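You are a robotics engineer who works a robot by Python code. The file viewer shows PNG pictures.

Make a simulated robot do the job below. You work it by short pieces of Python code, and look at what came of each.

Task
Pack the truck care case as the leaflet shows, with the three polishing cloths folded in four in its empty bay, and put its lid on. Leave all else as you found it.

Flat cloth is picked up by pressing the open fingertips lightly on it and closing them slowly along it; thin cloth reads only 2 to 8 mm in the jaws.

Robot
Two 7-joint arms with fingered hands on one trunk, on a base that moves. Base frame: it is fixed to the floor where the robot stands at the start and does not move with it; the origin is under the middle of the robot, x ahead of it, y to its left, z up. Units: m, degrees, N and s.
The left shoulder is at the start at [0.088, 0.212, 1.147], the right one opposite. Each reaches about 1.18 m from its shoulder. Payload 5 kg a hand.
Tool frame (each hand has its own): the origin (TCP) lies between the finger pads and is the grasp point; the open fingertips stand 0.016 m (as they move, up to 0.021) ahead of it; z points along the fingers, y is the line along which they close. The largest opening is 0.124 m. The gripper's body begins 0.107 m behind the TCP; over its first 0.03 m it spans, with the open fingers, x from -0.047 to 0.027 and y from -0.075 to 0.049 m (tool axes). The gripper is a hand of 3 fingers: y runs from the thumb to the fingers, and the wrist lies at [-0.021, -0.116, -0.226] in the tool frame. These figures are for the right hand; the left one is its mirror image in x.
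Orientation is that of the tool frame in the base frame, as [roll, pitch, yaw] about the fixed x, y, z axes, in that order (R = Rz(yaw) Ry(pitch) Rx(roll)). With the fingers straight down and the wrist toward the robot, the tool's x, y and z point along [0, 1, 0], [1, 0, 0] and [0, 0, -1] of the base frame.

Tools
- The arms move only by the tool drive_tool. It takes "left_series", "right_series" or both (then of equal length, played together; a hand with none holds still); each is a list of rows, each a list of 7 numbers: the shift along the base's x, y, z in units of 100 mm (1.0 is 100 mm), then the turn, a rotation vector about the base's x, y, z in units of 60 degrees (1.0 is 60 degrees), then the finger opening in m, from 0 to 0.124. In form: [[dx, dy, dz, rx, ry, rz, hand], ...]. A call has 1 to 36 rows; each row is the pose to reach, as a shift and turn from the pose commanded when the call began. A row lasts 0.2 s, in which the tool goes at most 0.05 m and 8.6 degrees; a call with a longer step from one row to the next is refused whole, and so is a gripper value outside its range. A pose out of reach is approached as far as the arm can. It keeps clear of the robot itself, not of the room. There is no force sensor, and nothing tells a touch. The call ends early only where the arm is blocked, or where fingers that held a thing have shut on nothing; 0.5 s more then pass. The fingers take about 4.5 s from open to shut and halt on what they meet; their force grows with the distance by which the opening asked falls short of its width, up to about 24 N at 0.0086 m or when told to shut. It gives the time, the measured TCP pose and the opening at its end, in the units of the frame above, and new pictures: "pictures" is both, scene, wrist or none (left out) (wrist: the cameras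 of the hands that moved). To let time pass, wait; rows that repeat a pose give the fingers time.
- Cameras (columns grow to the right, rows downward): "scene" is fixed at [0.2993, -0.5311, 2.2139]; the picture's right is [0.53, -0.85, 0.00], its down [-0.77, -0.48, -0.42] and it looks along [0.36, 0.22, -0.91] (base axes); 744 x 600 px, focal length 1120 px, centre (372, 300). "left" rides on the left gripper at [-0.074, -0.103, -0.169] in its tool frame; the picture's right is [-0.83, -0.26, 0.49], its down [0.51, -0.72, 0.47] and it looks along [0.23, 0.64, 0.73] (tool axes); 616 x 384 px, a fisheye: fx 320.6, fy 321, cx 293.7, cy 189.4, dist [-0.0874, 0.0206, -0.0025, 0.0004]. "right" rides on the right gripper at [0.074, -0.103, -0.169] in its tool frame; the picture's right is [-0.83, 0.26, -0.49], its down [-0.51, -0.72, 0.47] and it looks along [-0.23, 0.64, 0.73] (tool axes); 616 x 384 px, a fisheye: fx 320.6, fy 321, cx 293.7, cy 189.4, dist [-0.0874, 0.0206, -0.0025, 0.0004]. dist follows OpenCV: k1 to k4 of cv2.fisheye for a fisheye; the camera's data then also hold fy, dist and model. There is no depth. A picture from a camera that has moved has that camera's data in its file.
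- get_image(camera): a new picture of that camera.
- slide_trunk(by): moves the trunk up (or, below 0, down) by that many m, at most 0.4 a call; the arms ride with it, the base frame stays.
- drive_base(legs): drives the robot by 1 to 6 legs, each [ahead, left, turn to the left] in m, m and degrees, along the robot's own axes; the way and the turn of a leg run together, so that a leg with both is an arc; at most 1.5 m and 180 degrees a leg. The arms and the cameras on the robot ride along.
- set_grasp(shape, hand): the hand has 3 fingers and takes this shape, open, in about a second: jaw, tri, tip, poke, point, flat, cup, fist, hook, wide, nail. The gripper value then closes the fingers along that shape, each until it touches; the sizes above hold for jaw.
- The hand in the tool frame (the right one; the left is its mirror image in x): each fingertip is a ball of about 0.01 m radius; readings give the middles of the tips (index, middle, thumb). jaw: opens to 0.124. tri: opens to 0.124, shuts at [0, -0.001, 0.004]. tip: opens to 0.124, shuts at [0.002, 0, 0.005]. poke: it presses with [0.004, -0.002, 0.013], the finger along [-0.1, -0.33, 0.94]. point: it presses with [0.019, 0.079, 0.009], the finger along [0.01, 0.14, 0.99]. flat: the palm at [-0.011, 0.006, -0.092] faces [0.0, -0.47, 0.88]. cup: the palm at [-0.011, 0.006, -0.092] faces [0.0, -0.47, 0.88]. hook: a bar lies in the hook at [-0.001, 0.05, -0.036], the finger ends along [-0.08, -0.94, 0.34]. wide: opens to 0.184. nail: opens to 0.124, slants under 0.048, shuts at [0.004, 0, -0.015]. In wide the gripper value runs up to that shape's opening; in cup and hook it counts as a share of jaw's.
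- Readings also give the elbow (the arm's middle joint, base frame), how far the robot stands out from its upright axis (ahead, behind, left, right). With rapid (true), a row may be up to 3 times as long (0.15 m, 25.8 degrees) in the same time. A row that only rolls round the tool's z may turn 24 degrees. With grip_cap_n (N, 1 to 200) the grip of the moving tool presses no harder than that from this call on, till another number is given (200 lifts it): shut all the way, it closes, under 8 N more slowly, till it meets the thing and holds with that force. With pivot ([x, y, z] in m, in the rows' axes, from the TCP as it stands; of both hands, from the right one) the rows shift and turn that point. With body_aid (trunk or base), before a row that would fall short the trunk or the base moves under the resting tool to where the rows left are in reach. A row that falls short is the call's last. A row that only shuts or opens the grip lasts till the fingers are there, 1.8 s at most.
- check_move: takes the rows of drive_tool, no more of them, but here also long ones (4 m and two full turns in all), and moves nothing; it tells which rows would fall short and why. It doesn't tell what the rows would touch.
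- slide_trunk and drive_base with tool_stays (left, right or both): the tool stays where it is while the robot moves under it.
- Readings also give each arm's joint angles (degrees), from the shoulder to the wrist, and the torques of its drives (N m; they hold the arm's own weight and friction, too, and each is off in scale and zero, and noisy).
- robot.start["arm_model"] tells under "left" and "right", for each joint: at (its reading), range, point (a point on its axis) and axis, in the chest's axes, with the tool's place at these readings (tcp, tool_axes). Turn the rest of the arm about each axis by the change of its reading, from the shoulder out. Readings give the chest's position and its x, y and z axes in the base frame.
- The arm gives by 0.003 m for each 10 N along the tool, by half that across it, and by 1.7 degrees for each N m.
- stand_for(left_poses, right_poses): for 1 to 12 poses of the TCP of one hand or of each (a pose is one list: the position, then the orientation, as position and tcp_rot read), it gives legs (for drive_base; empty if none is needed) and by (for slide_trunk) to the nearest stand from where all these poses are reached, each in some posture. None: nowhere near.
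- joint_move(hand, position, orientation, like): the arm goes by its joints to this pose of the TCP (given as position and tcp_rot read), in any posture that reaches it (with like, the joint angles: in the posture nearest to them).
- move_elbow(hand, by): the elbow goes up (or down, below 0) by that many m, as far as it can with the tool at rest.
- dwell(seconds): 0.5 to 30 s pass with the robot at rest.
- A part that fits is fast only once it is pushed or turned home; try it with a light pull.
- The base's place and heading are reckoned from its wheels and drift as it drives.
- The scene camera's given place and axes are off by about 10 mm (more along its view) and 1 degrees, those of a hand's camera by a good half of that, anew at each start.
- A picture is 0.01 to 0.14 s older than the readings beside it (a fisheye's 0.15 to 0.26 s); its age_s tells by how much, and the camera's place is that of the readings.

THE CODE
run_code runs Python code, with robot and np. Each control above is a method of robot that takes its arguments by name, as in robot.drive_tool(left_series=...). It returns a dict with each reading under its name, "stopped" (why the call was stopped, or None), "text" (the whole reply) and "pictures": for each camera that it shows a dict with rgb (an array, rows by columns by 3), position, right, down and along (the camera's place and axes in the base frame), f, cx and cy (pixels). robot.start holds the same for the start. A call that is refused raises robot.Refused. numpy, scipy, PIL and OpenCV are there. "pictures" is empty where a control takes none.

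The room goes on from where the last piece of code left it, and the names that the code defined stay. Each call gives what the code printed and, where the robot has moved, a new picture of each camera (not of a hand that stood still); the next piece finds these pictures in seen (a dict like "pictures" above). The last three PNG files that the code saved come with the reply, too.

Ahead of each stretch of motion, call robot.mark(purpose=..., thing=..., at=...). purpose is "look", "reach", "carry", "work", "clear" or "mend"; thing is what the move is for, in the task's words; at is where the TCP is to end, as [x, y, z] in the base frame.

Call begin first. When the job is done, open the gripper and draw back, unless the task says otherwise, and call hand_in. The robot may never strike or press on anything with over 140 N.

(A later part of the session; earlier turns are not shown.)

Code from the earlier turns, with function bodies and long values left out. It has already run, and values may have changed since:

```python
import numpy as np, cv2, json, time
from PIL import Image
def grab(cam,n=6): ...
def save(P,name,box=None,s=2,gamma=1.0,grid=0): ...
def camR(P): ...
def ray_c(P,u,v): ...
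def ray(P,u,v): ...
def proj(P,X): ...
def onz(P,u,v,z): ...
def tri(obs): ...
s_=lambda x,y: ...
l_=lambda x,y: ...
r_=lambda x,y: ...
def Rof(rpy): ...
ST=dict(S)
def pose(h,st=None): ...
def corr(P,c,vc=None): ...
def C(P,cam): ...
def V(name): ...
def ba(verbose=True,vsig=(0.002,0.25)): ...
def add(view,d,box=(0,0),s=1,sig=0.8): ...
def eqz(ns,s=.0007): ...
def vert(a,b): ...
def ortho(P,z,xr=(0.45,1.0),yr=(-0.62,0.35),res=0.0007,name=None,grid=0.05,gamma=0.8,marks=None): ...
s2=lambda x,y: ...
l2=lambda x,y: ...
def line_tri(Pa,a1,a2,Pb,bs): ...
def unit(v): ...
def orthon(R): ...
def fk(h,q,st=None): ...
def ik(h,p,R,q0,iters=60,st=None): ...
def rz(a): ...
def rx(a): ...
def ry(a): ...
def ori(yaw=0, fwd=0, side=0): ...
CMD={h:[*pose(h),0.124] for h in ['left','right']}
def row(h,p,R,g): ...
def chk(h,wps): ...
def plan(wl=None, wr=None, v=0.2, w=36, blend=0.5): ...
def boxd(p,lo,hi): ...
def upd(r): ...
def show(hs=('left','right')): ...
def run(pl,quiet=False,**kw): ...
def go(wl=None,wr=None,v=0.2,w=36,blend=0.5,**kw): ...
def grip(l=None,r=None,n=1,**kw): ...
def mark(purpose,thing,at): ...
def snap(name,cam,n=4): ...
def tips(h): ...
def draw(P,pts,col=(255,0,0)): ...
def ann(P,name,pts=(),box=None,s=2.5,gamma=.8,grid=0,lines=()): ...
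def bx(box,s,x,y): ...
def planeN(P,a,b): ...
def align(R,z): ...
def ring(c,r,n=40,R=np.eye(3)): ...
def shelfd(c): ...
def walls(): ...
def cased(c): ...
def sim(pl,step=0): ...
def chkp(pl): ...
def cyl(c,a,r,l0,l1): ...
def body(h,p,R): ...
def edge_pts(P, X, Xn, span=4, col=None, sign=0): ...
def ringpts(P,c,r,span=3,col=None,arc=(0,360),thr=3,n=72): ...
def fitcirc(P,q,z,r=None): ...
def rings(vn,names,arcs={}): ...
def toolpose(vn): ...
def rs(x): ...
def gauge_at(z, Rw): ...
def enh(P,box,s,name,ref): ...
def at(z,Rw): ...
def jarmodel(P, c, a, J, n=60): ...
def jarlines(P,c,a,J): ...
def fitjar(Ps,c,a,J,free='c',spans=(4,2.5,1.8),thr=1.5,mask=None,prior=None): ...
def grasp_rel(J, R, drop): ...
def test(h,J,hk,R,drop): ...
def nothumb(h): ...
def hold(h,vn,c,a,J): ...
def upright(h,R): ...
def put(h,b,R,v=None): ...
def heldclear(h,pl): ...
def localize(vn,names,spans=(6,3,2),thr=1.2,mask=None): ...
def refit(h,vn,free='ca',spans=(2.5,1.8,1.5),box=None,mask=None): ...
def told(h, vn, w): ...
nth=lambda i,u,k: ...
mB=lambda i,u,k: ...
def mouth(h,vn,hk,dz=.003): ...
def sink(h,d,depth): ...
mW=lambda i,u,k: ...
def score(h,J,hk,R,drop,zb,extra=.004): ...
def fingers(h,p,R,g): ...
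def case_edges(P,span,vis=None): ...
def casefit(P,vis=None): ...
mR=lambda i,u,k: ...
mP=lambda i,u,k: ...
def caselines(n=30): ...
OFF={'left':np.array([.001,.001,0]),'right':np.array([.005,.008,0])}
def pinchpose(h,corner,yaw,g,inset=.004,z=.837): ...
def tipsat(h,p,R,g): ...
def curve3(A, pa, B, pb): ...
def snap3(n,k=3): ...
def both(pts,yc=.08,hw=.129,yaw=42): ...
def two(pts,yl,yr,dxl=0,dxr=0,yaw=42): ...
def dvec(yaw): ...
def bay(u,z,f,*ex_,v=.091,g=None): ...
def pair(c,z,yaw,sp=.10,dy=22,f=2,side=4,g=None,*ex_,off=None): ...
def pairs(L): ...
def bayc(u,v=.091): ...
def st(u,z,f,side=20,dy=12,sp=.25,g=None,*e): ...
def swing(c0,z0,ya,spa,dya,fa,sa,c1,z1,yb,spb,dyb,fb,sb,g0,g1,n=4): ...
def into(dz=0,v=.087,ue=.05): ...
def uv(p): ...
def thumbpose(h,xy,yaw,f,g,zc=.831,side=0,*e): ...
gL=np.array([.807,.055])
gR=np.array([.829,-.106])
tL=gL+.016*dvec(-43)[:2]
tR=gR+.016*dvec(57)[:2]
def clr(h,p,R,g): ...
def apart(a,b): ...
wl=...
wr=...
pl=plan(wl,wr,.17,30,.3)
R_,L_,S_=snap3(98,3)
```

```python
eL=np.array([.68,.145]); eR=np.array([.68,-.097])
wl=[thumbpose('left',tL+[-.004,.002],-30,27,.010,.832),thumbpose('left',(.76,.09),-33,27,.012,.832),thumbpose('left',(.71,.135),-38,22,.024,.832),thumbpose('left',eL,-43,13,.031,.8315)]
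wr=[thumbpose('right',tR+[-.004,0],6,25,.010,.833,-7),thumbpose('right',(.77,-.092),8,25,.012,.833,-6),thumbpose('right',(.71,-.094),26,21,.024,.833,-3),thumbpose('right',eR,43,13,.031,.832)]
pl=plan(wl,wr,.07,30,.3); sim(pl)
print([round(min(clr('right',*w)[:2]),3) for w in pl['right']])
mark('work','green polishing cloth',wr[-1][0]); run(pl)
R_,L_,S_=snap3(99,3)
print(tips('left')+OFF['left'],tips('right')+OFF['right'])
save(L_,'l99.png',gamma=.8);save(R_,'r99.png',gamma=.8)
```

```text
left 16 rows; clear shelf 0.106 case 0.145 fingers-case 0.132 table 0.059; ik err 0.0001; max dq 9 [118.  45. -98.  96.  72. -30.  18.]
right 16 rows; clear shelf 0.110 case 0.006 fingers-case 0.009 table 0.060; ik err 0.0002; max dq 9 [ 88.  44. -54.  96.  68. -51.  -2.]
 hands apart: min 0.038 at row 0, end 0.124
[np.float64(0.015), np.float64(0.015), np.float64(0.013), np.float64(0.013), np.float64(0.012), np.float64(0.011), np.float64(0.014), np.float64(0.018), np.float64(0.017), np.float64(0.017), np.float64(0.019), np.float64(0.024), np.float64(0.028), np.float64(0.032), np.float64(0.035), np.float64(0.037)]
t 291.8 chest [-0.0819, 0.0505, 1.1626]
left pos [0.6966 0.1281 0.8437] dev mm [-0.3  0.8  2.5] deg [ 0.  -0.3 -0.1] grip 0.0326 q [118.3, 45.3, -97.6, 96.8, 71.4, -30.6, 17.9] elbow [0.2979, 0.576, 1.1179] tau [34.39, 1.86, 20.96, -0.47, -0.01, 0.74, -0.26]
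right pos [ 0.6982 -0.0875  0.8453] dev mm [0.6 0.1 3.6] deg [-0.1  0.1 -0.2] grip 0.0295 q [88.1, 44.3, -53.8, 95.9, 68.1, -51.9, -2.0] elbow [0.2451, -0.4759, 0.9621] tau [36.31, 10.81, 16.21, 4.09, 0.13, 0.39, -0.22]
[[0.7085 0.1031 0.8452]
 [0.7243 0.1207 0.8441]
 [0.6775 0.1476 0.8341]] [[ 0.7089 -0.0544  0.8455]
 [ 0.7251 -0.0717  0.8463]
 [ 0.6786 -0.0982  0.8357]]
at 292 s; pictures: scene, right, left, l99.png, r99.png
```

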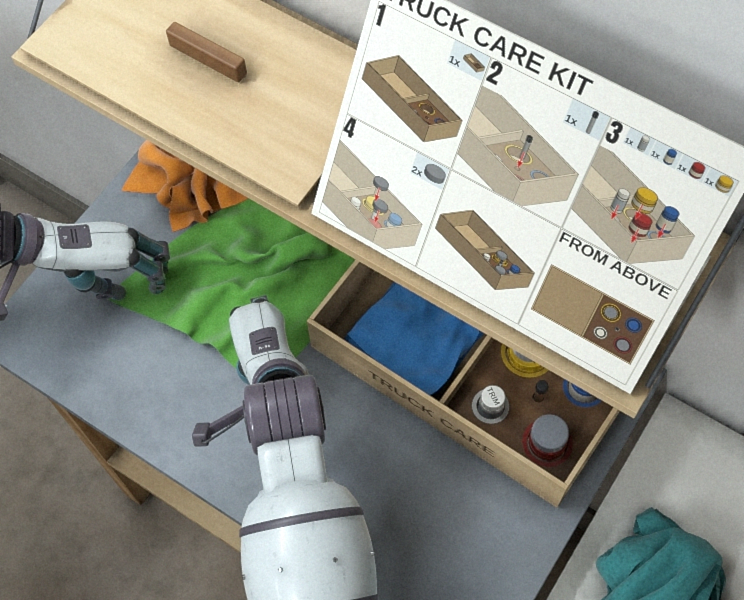

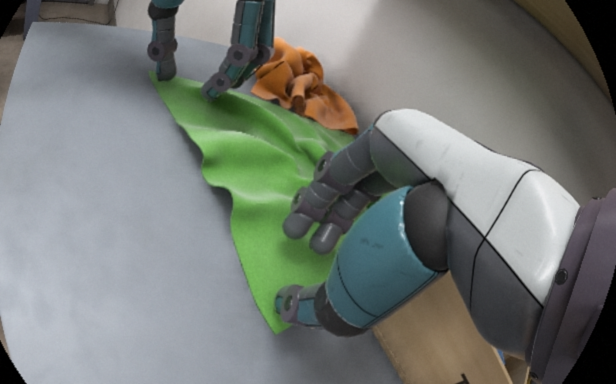

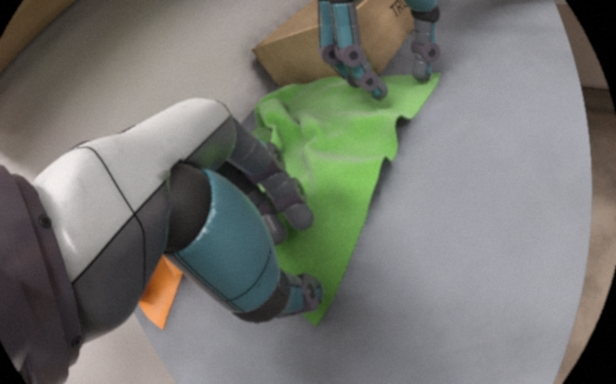

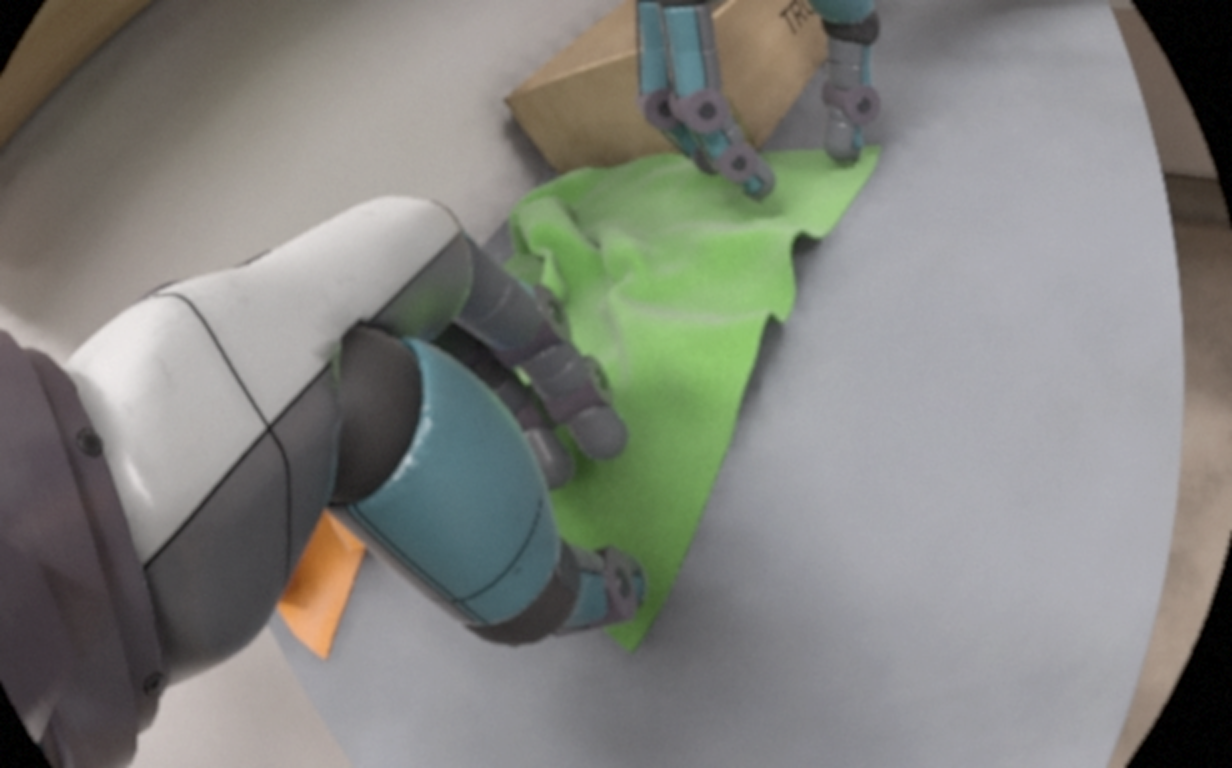

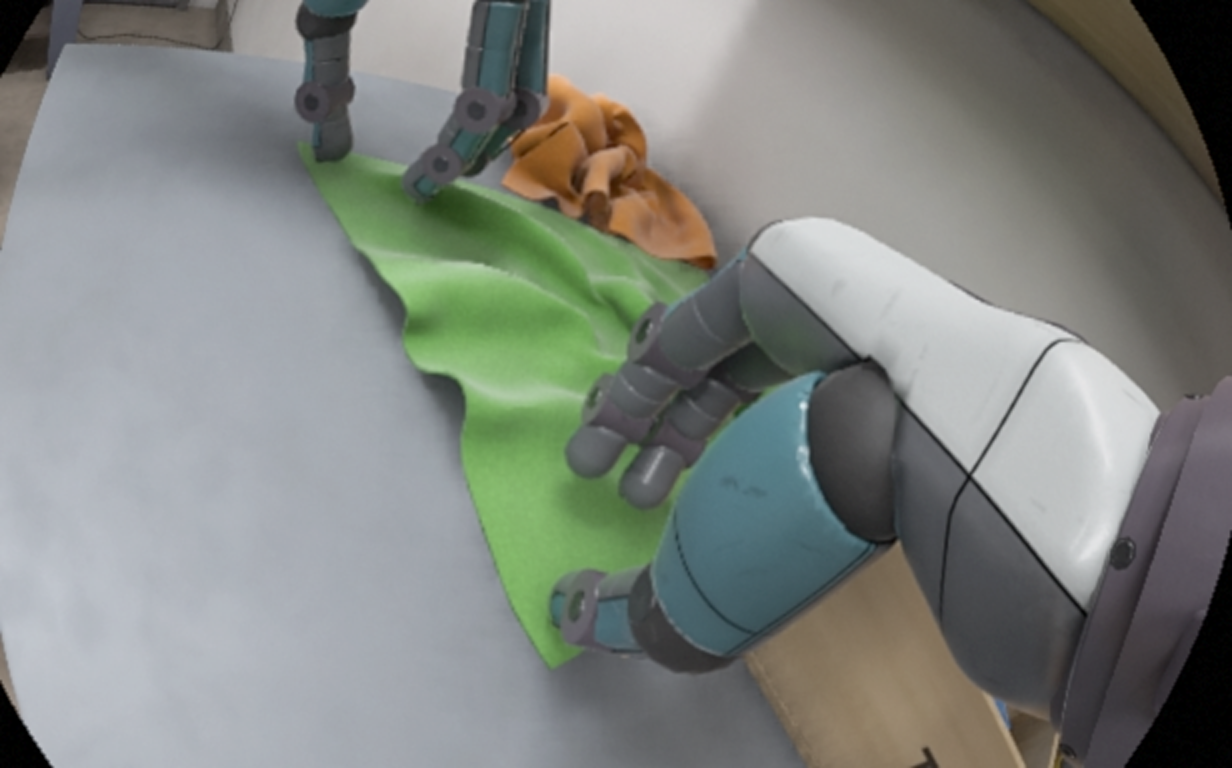

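```python
a=thumbpose('left',eL,-45,3.5,.031,.8306); b=thumbpose('right',eR,45,3.5,.031,.8310)
print(a[0],b[0])
pl=plan([a,(a[0],a[1],0,.05,1.6)],[b,(b[0],b[1],0,.05,1.6)],.05,24,.2)
mark('reach','green polishing cloth',b[0]); run(pl,grip_cap_n=15)
R_,L_,S_=snap3(100,3)
print(ST['left_grip_width'],ST['right_grip_width'])
save(L_,'l100.png',gamma=.8);save(R_,'r100.png',gamma=.8)
```

```text
[0.6972 0.1258 0.8362] [ 0.6979 -0.0861  0.8366]
t 296.4 chest [-0.0811, 0.0504, 1.1628]
left pos [0.6983 0.125  0.8383] dev mm [ 1.1 -0.8  2.1] deg [-0.1 -0.4 -0.1] grip 0.0 q [120.9, 41.1, -98.8, 91.9, 81.7, -39.5, 9.5] elbow [0.3209, 0.5492, 1.133] tau [38.16, 0.74, 19.77, -0.68, -0.19, 0.76, -0.24]
right pos [ 0.6978 -0.0862  0.8364] dev mm [-0.1 -0.1 -0.2] deg [-0.   0.   0.1] grip 0.0013 q [92.6, 41.2, -56.8, 91.5, 70.4, -61.4, -4.3] elbow [0.273, -0.4541, 0.977] tau [45.35, 8.42, 21.7, 4.48, 0.22, 1.52, -0.24]
0.0 0.0013
at 296 s; pictures: scene, right, left, l100.png, r100.png
```

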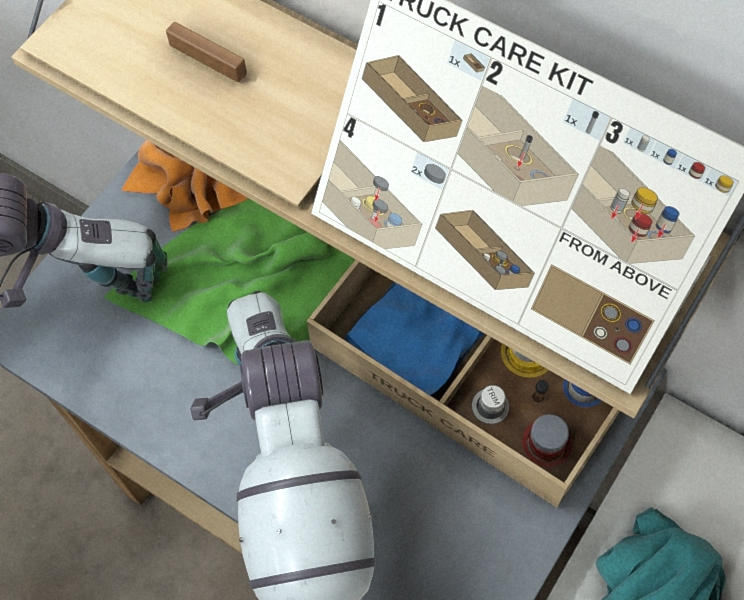

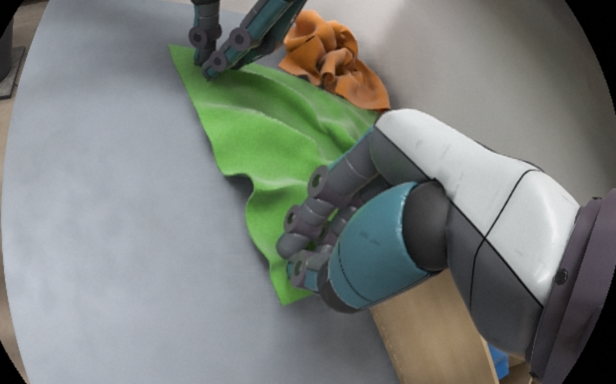

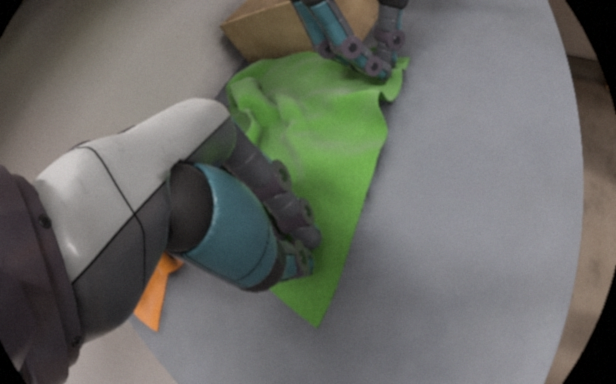

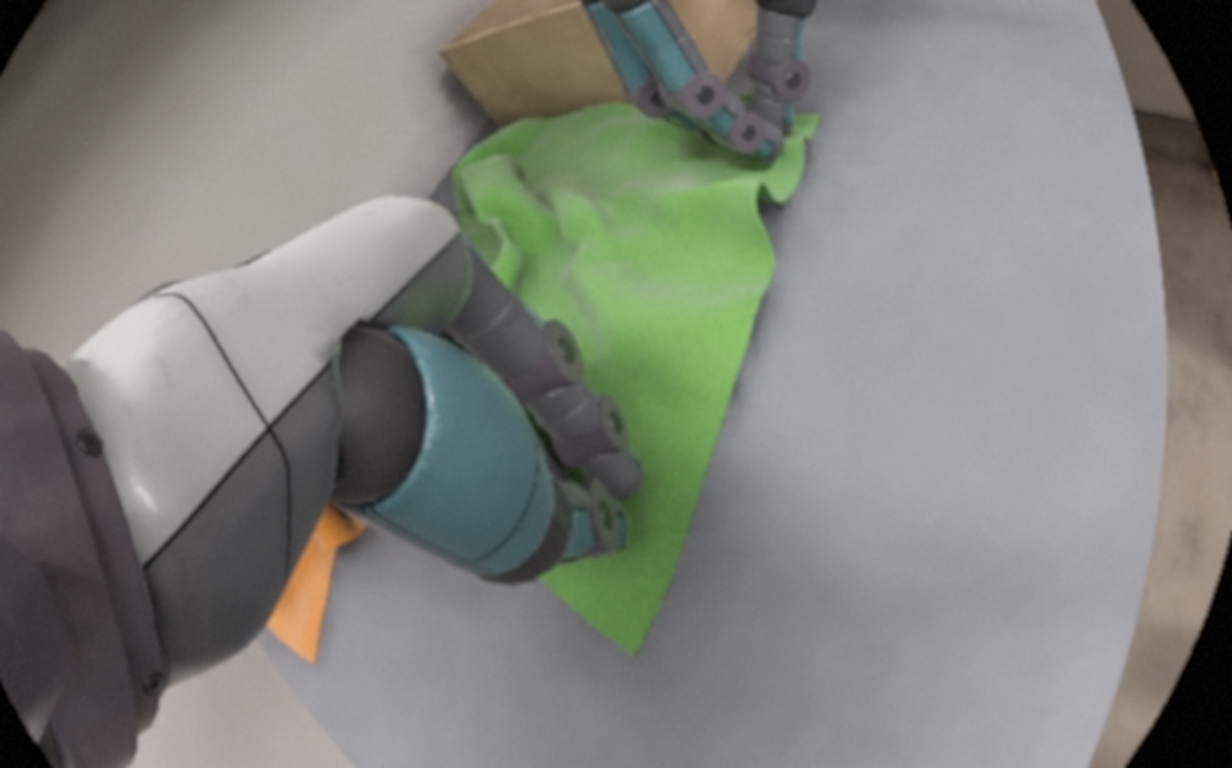

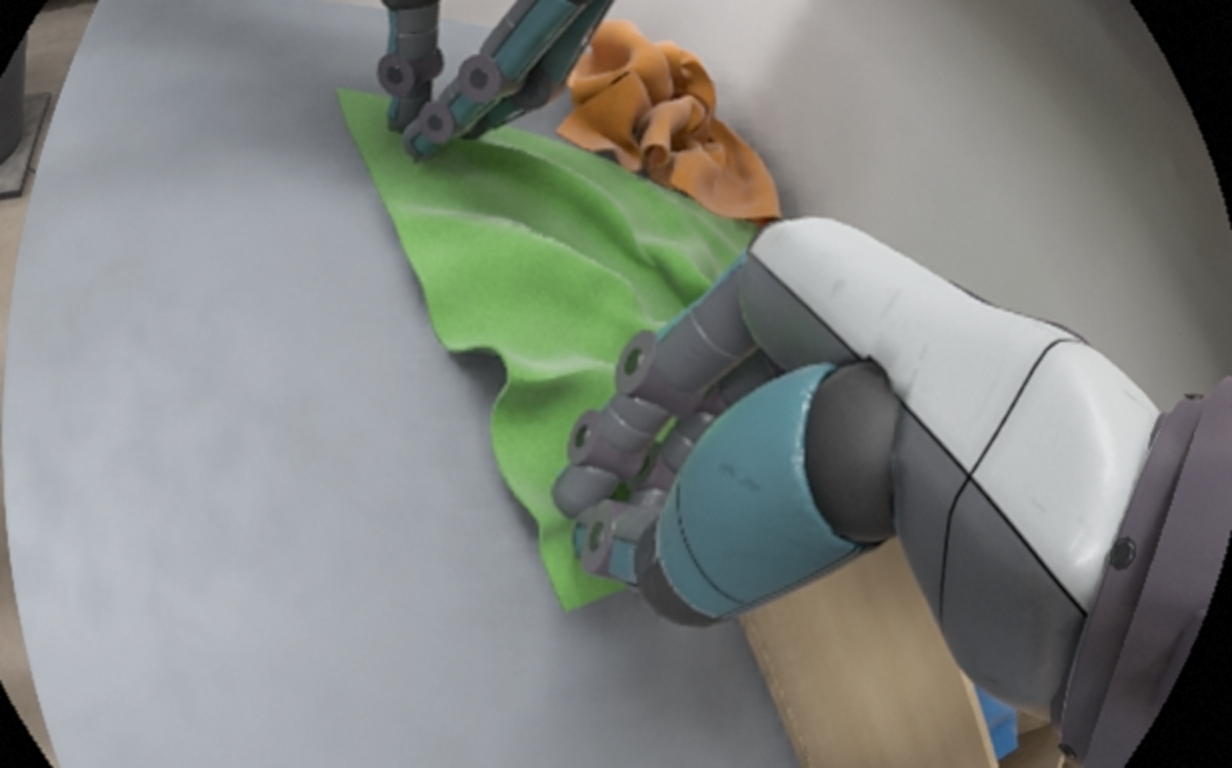

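```python
print(ST['left_fingertips'],ST['right_fingertips']); print(tips('left')+OFF['left'],tips('right')+OFF['right'])
print(tri([(L_,317,327.5),(R_,169,44.5),(S_,104,296)])); print(tri([(L_,409.5,57.5),(R_,283,305)]))
kc=dict(xr=(.62,.90),yr=(-.16,.22),res=.0004)
a=ortho(S_,.823,**kc); b=ortho(L_,.823,**kc); c=ortho(R_,.823,**kc)
Image.fromarray(a).save('o1.png');Image.fromarray(b).save('o2.png');Image.fromarray(c).save('o3.png')
```

```text
[[-0.0127, 0.0044, 0.0054], [0.0121, 0.0045, 0.0055], [0.0002, -0.0068, 0.0053]] [[0.0123, 0.0069, 0.0047], [-0.0128, 0.0044, 0.0026], [0.0008, -0.0036, 0.0005]]
[[0.6937 0.1137 0.8332]
 [0.7113 0.1311 0.8332]
 [0.6949 0.1307 0.8326]] [[ 0.6944 -0.0651  0.8321]
 [ 0.7103 -0.0847  0.8341]
 [ 0.695  -0.0808  0.8357]]
(array([0.6677, 0.1655, 0.8202]), [array([ 1. , -0.3]), array([-0.7,  0.1]), array([ 0.2, -0.9])])
(array([ 0.6804, -0.0998,  0.8199]), [array([0.9, 0.4]), array([ 1.3, -0.6])])
at 296 s; pictures: o1.png, o2.png, o3.png
```

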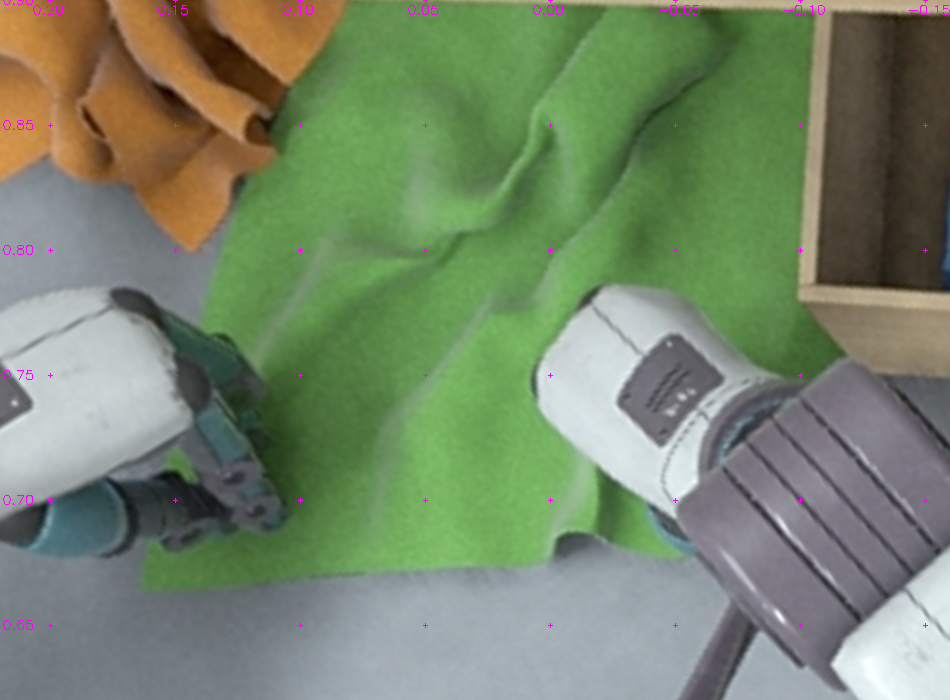

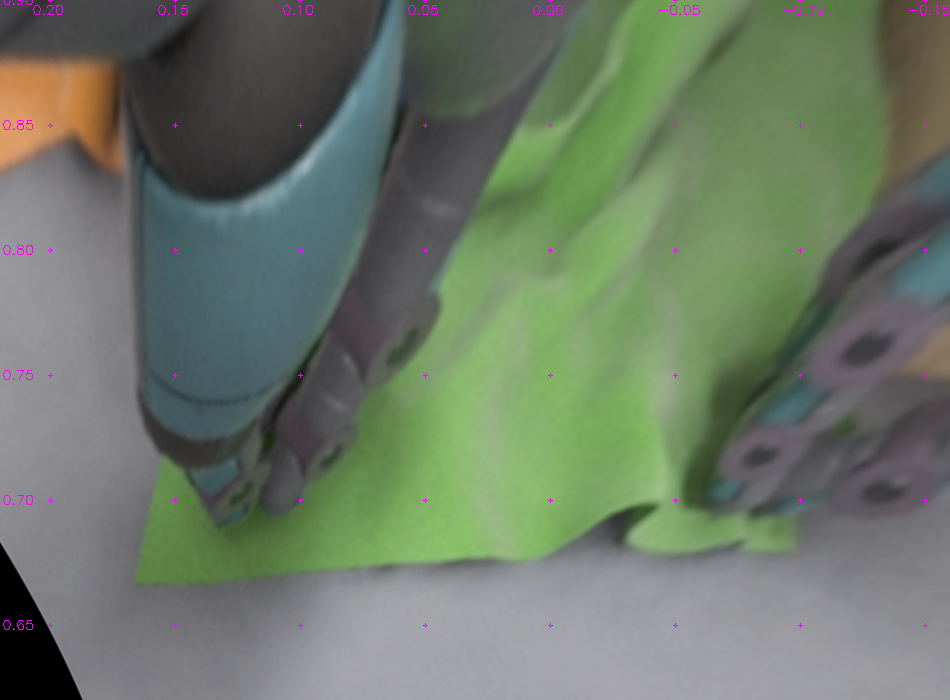

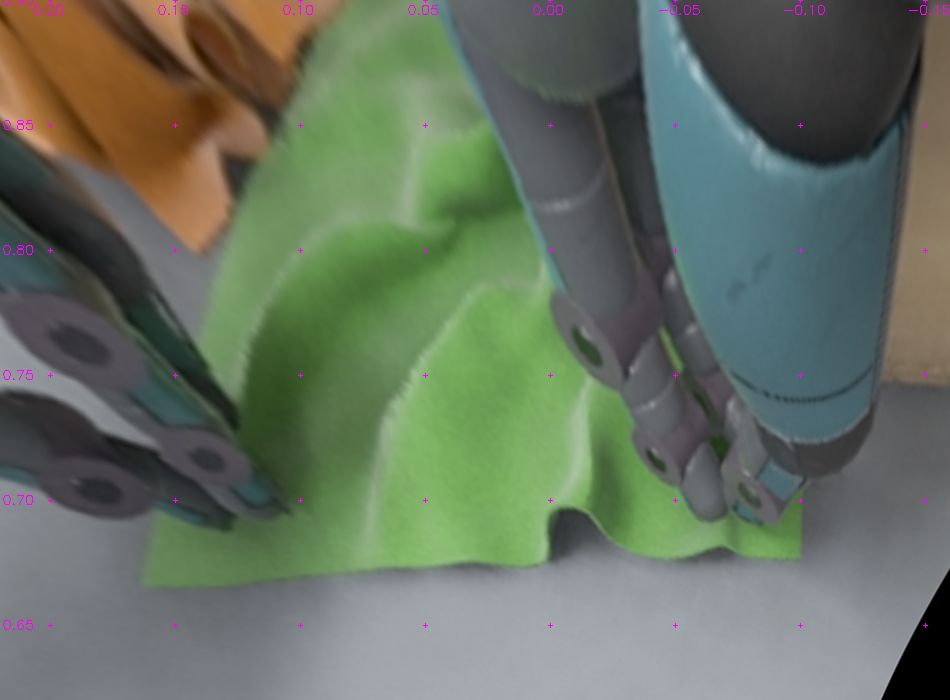

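```python
gL=np.array([.667,.165]); gR=np.array([.679,-.100]); G=.043
tL=gL+.011*dvec(-49)[:2]; tR=gR+.011*dvec(44)[:2]
a=thumbpose('left',tL,-49,5,G,.8290); b=thumbpose('right',tR,44,3.5,G,.8295)
print(a[0],b[0])
up=np.array([0,0,.014])
wl=[(CMD['left'][0]+up,CMD['left'][1],.008,.04),(a[0]+up,a[1],G,.05,1.3),(a[0],a[1],G,.03,.5),(a[0],a[1],G,.03,.3),(a[0],a[1],.026,.03,1.2)]
wr=[(CMD['right'][0]+up,CMD['right'][1],.008,.04),(b[0]+up,b[1],G,.05,1.3),(b[0],b[1],G,.03,.5),(b[0],b[1],G,.03,.3),(b[0],b[1],.026,.03,1.2)]
pl=plan(wl,wr,.05,24,.2)
mark('mend','green polishing cloth',b[0]); run(pl,grip_cap_n=15)
R_,L_,S_=snap3(101,3)
print(ST['left_fingertips'],ST['right_fingertips']); print(tips('left')+OFF['left'],tips('right')+OFF['right'])
save(L_,'l101.png',gamma=.8);save(R_,'r101.png',gamma=.8)
```

```text
[0.6939 0.1319 0.8358] [ 0.7095 -0.0777  0.8354]
t 302.1 chest [-0.0818, 0.0507, 1.1631]
left pos [0.6944 0.1316 0.8392] dev mm [ 0.5 -0.3  3.4] deg [ 0.1 -0.2 -0.2] grip 0.0251 q [119.9, 42.3, -97.8, 91.6, 86.6, -38.3, 1.1] elbow [0.3151, 0.5569, 1.128] tau [35.34, 1.12, 18.25, -2.37, -0.27, 0.4, -0.15]
right pos [ 0.7097 -0.0764  0.839 ] dev mm [0.2 1.3 3.6] deg [-0.   0.   0.1] grip 0.0249 q [93.2, 39.3, -56.8, 89.6, 69.2, -61.8, -3.5] elbow [0.2832, -0.4421, 0.977] tau [40.76, 8.7, 17.34, 3.11, -0.09, 0.48, -0.51]
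[[-0.0118, 0.022, 0.0053], [0.013, 0.0236, 0.0044], [-0.0004, -0.0229, 0.0039]] [[0.0116, 0.0222, 0.0046], [-0.0124, 0.0217, 0.0051], [-0.0004, -0.0206, 0.0029]]
[[0.7011 0.108  0.8358]
 [0.7209 0.123  0.837 ]
 [0.6804 0.1494 0.8333]] [[ 0.718  -0.0451  0.8358]
 [ 0.7343 -0.0627  0.8352]
 [ 0.6956 -0.0836  0.8348]]
at 302 s; pictures: scene, right, left, l101.png, r101.png
```

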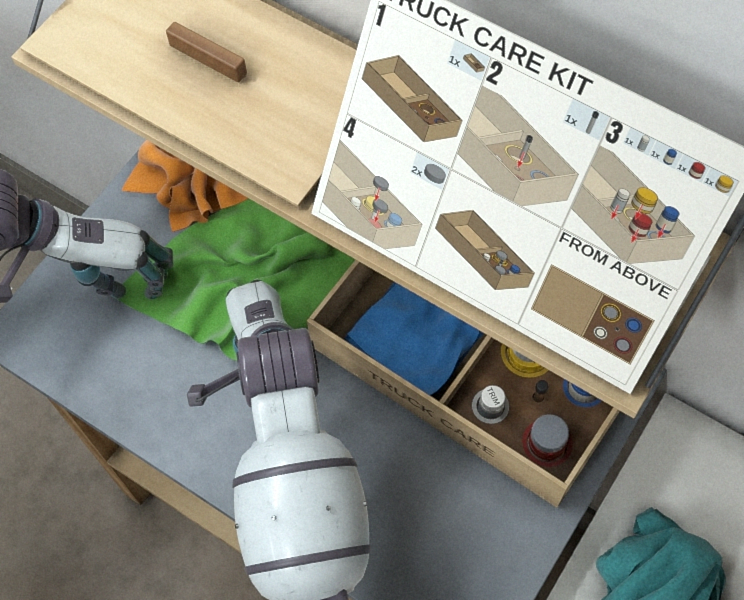

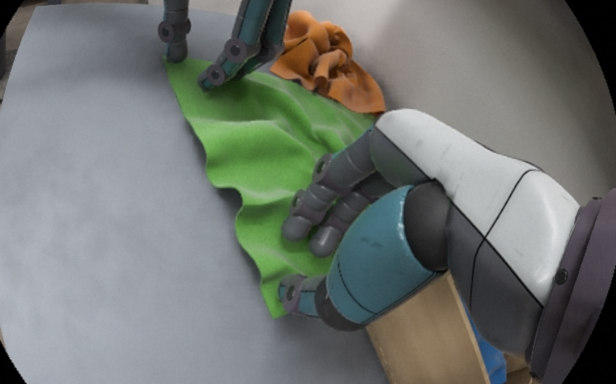

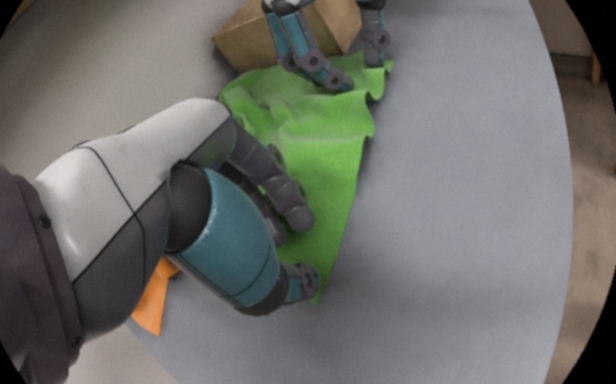

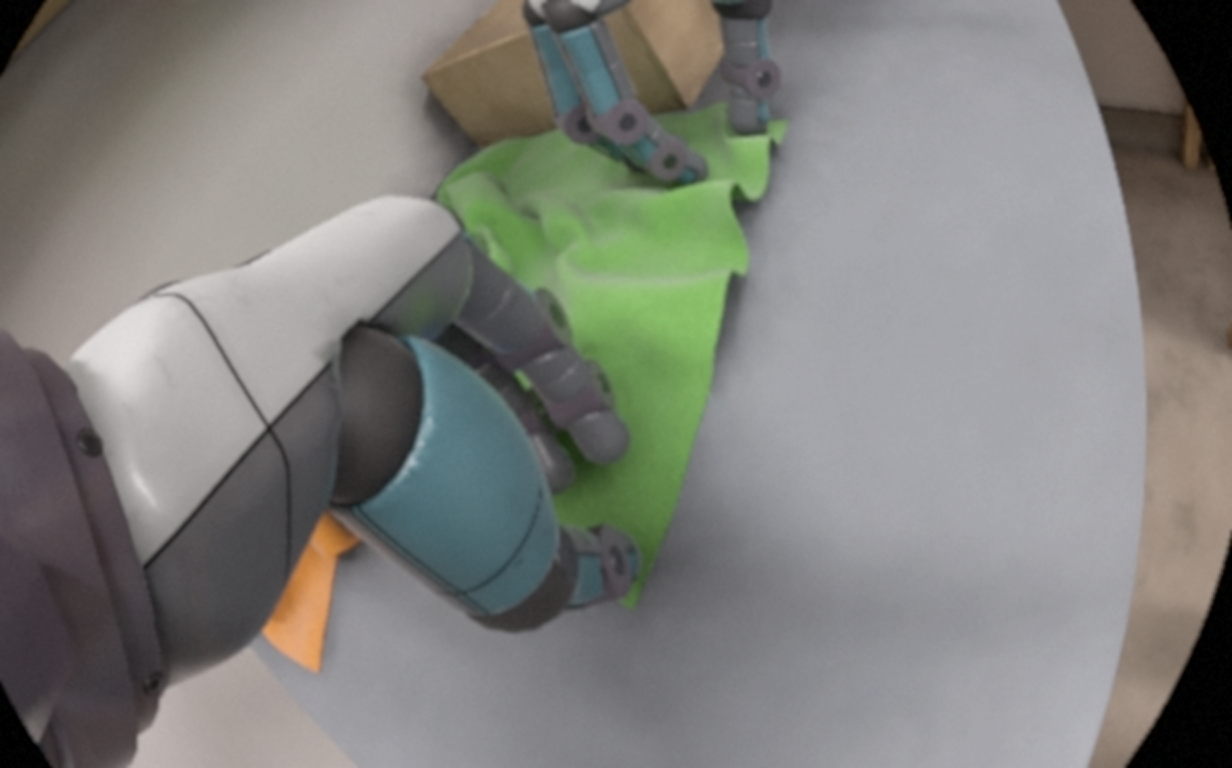

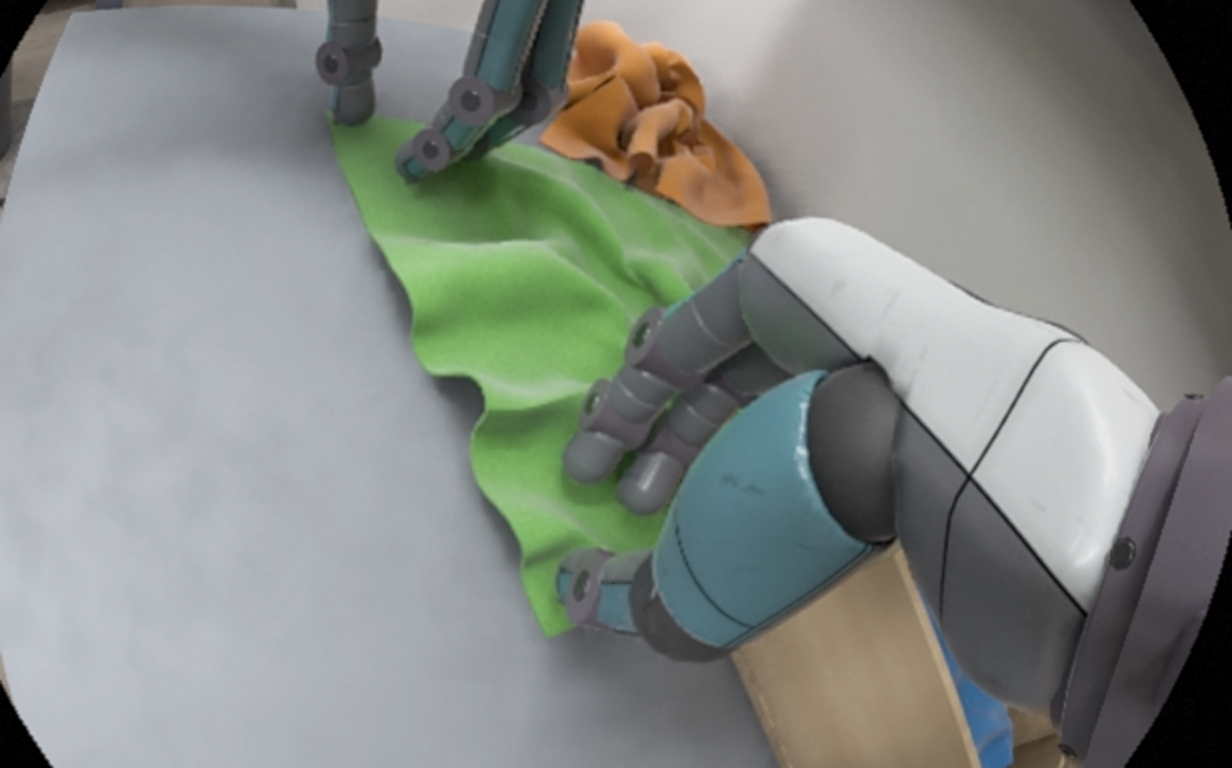

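```python
print(tri([(L_,317,303),(R_,163,56)])); print(tri([(L_,393.5,61),(R_,274,318)]))
tL=(tips('left')+OFF['left'])[2,:2]; tR=(tips('right')+OFF['right'])[2,:2]; G=.045
a=thumbpose('left',tL,-49,1.8,G,.8285); b=thumbpose('right',tR,44,1.5,G,.8295)
wl=[thumbpose('left',tL,-49,8,.028,.8305,0,.05,.3),thumbpose('left',tL,-49,8,G,.8305,0,.05,.8),a+(.03,.5),a+(.03,.2),(a[0],a[1],.028,.03,1.2)]
wr=[thumbpose('right',tR,44,8,.028,.8315,0,.05,.3),thumbpose('right',tR,44,8,G,.8315,0,.05,.8),b+(.03,.5),b+(.03,.2),(b[0],b[1],.028,.03,1.2)]
pl=plan(wl,wr,.05,24,.2)
run(pl,grip_cap_n=15)
R_,L_,S_=snap3(102,3)
print(ST['left_fingertips'],ST['right_fingertips']); print(tips('left')+OFF['left'],tips('right')+OFF['right'])
save(L_,'l102.png',gamma=.8);save(R_,'r102.png',gamma=.8)
```

```text
(array([0.6749, 0.158 , 0.8204]), [array([0., 0.]), array([ 0., -0.])])
(array([ 0.6824, -0.0953,  0.8193]), [array([0.7, 0.2]), array([ 1. , -0.5])])
t 306.8 chest [-0.0821, 0.0502, 1.1639]
left pos [0.7016 0.123  0.8377] dev mm [ 0.6 -0.6  4.2] deg [-0.1 -0.1 -0.2] grip 0.0272 q [120.8, 39.4, -98.5, 88.6, 88.5, -41.4, 0.5] elbow [0.3292, 0.5379, 1.134] tau [37.17, 2.21, 21.19, -0.92, -0.15, 0.54, -0.61]
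right pos [ 0.7192 -0.0675  0.8383] dev mm [0.2 0.5 3.9] deg [0.1 0.2 0.2] grip 0.027 q [94.6, 36.9, -57.5, 86.5, 69.2, -63.9, -3.9] elbow [0.2971, -0.4251, 0.9808] tau [41.83, 7.85, 16.59, 3.0, -0.05, 0.2, -0.42]
[[-0.0115, 0.0233, 0.0049], [0.012, 0.0225, 0.0049], [-0.0003, -0.0243, 0.0041]] [[0.0118, 0.0238, 0.0054], [-0.0127, 0.0232, 0.005], [0.0, -0.0224, 0.0026]]
[[0.7092 0.0987 0.8336]
 [0.7265 0.1147 0.8335]
 [0.6866 0.1421 0.8328]] [[ 0.7284 -0.035   0.8335]
 [ 0.745  -0.053   0.8338]
 [ 0.7034 -0.0757  0.8352]]
at 307 s; pictures: scene, right, left, l102.png, r102.png
```

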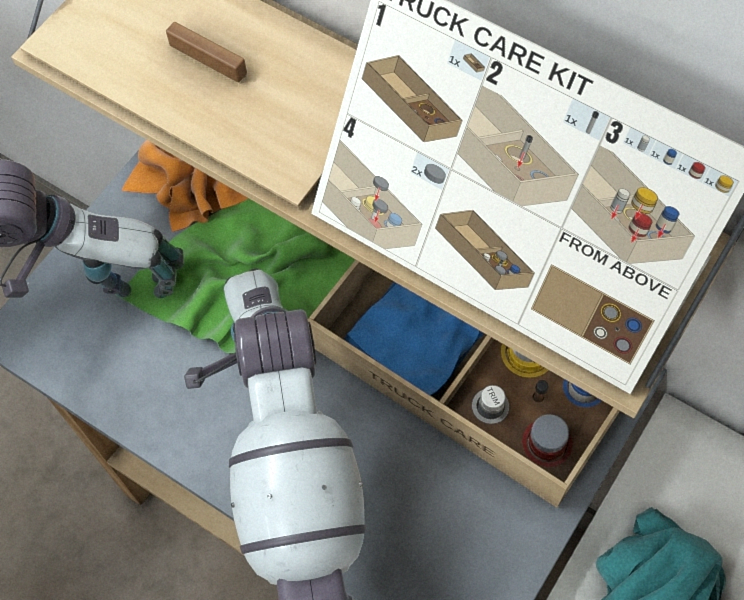

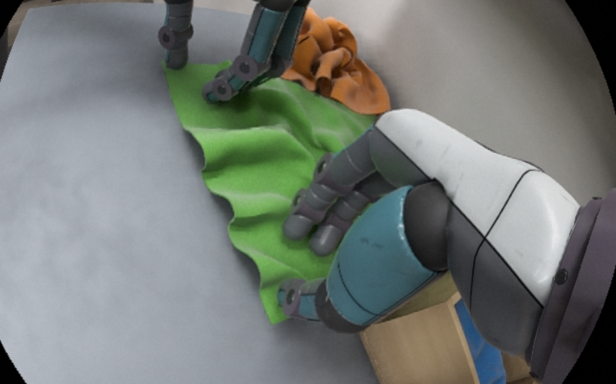

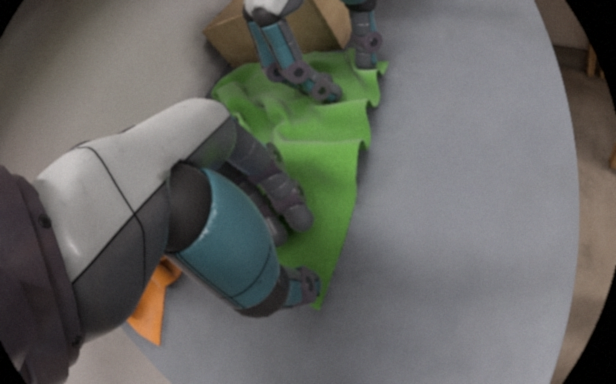

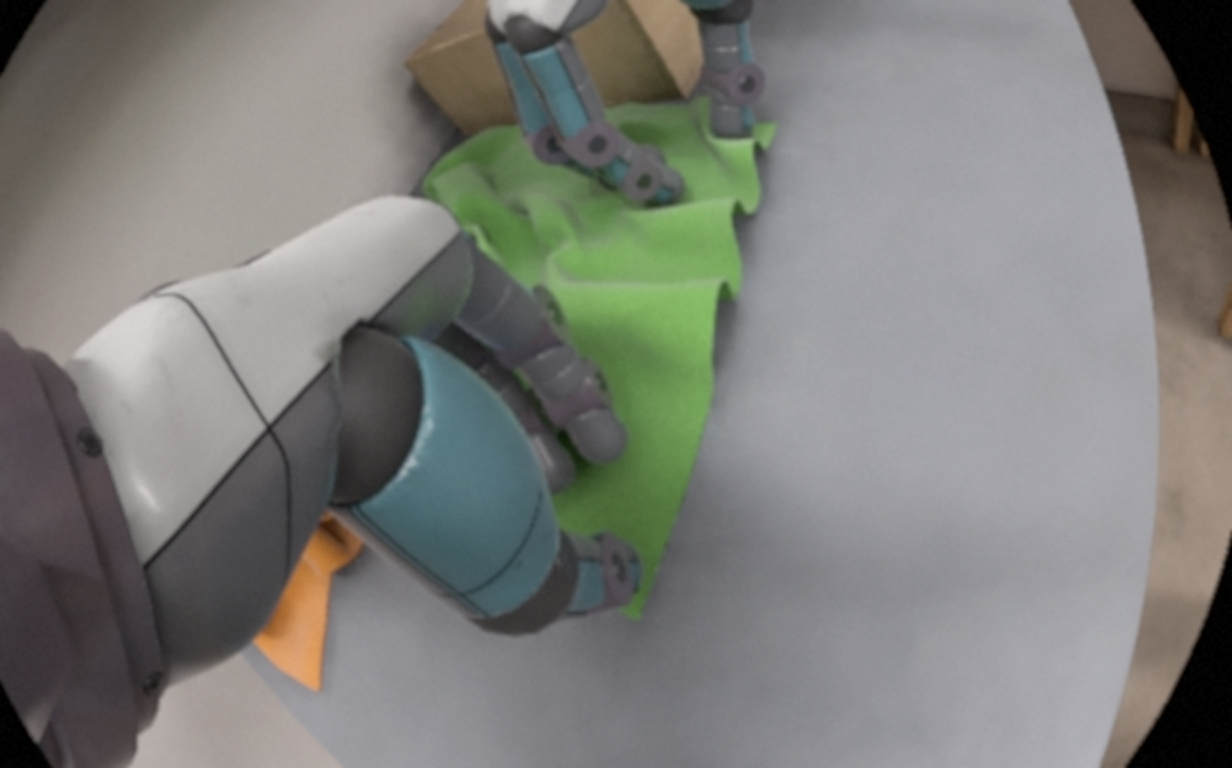

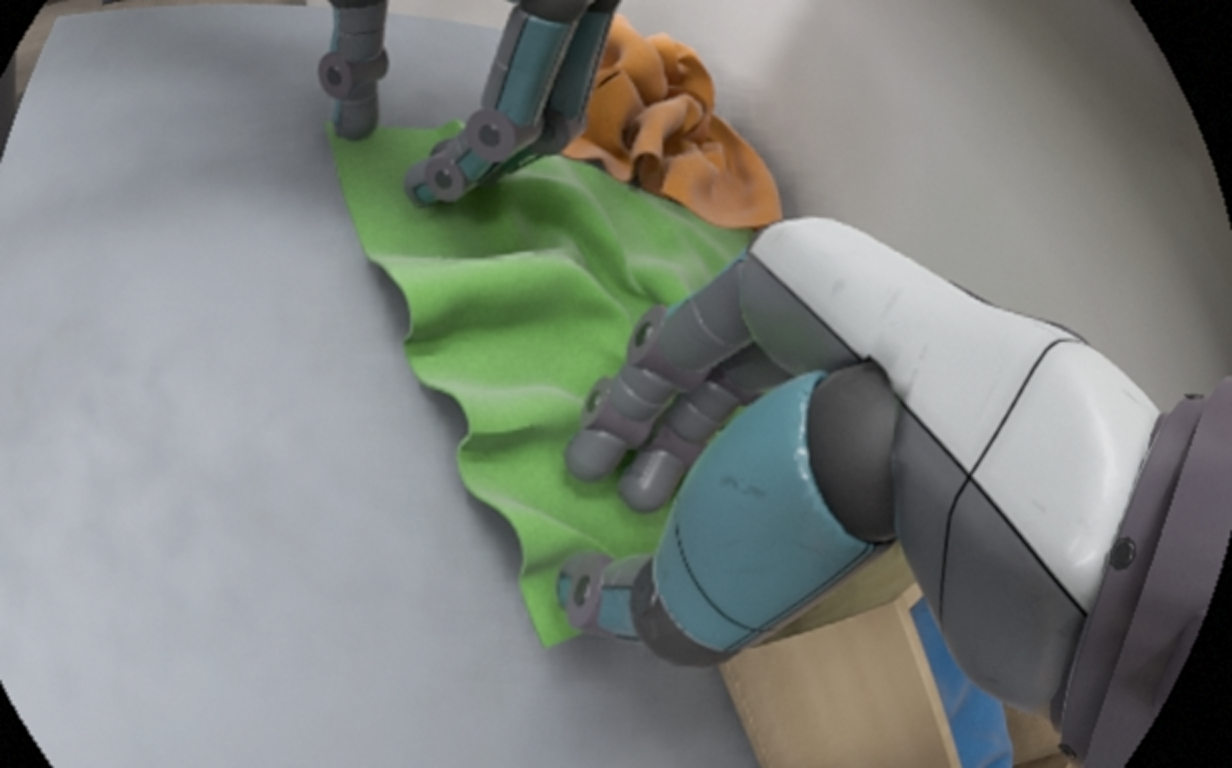

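```python
tm=[t[:2] for h in ('left','right') for t in tips(h)+OFF[h]]
a=ortho(S_,.825,marks=tm,**kc)
Image.fromarray(a).save('o1.png')
save(R_,'r102.png',(140,10,330,170),7,gamma=.9); save(L_,'l102.png',(240,0,410,160),7,gamma=.9)
```

```text
at 307 s; pictures: o1.png, r102.png, l102.png
```

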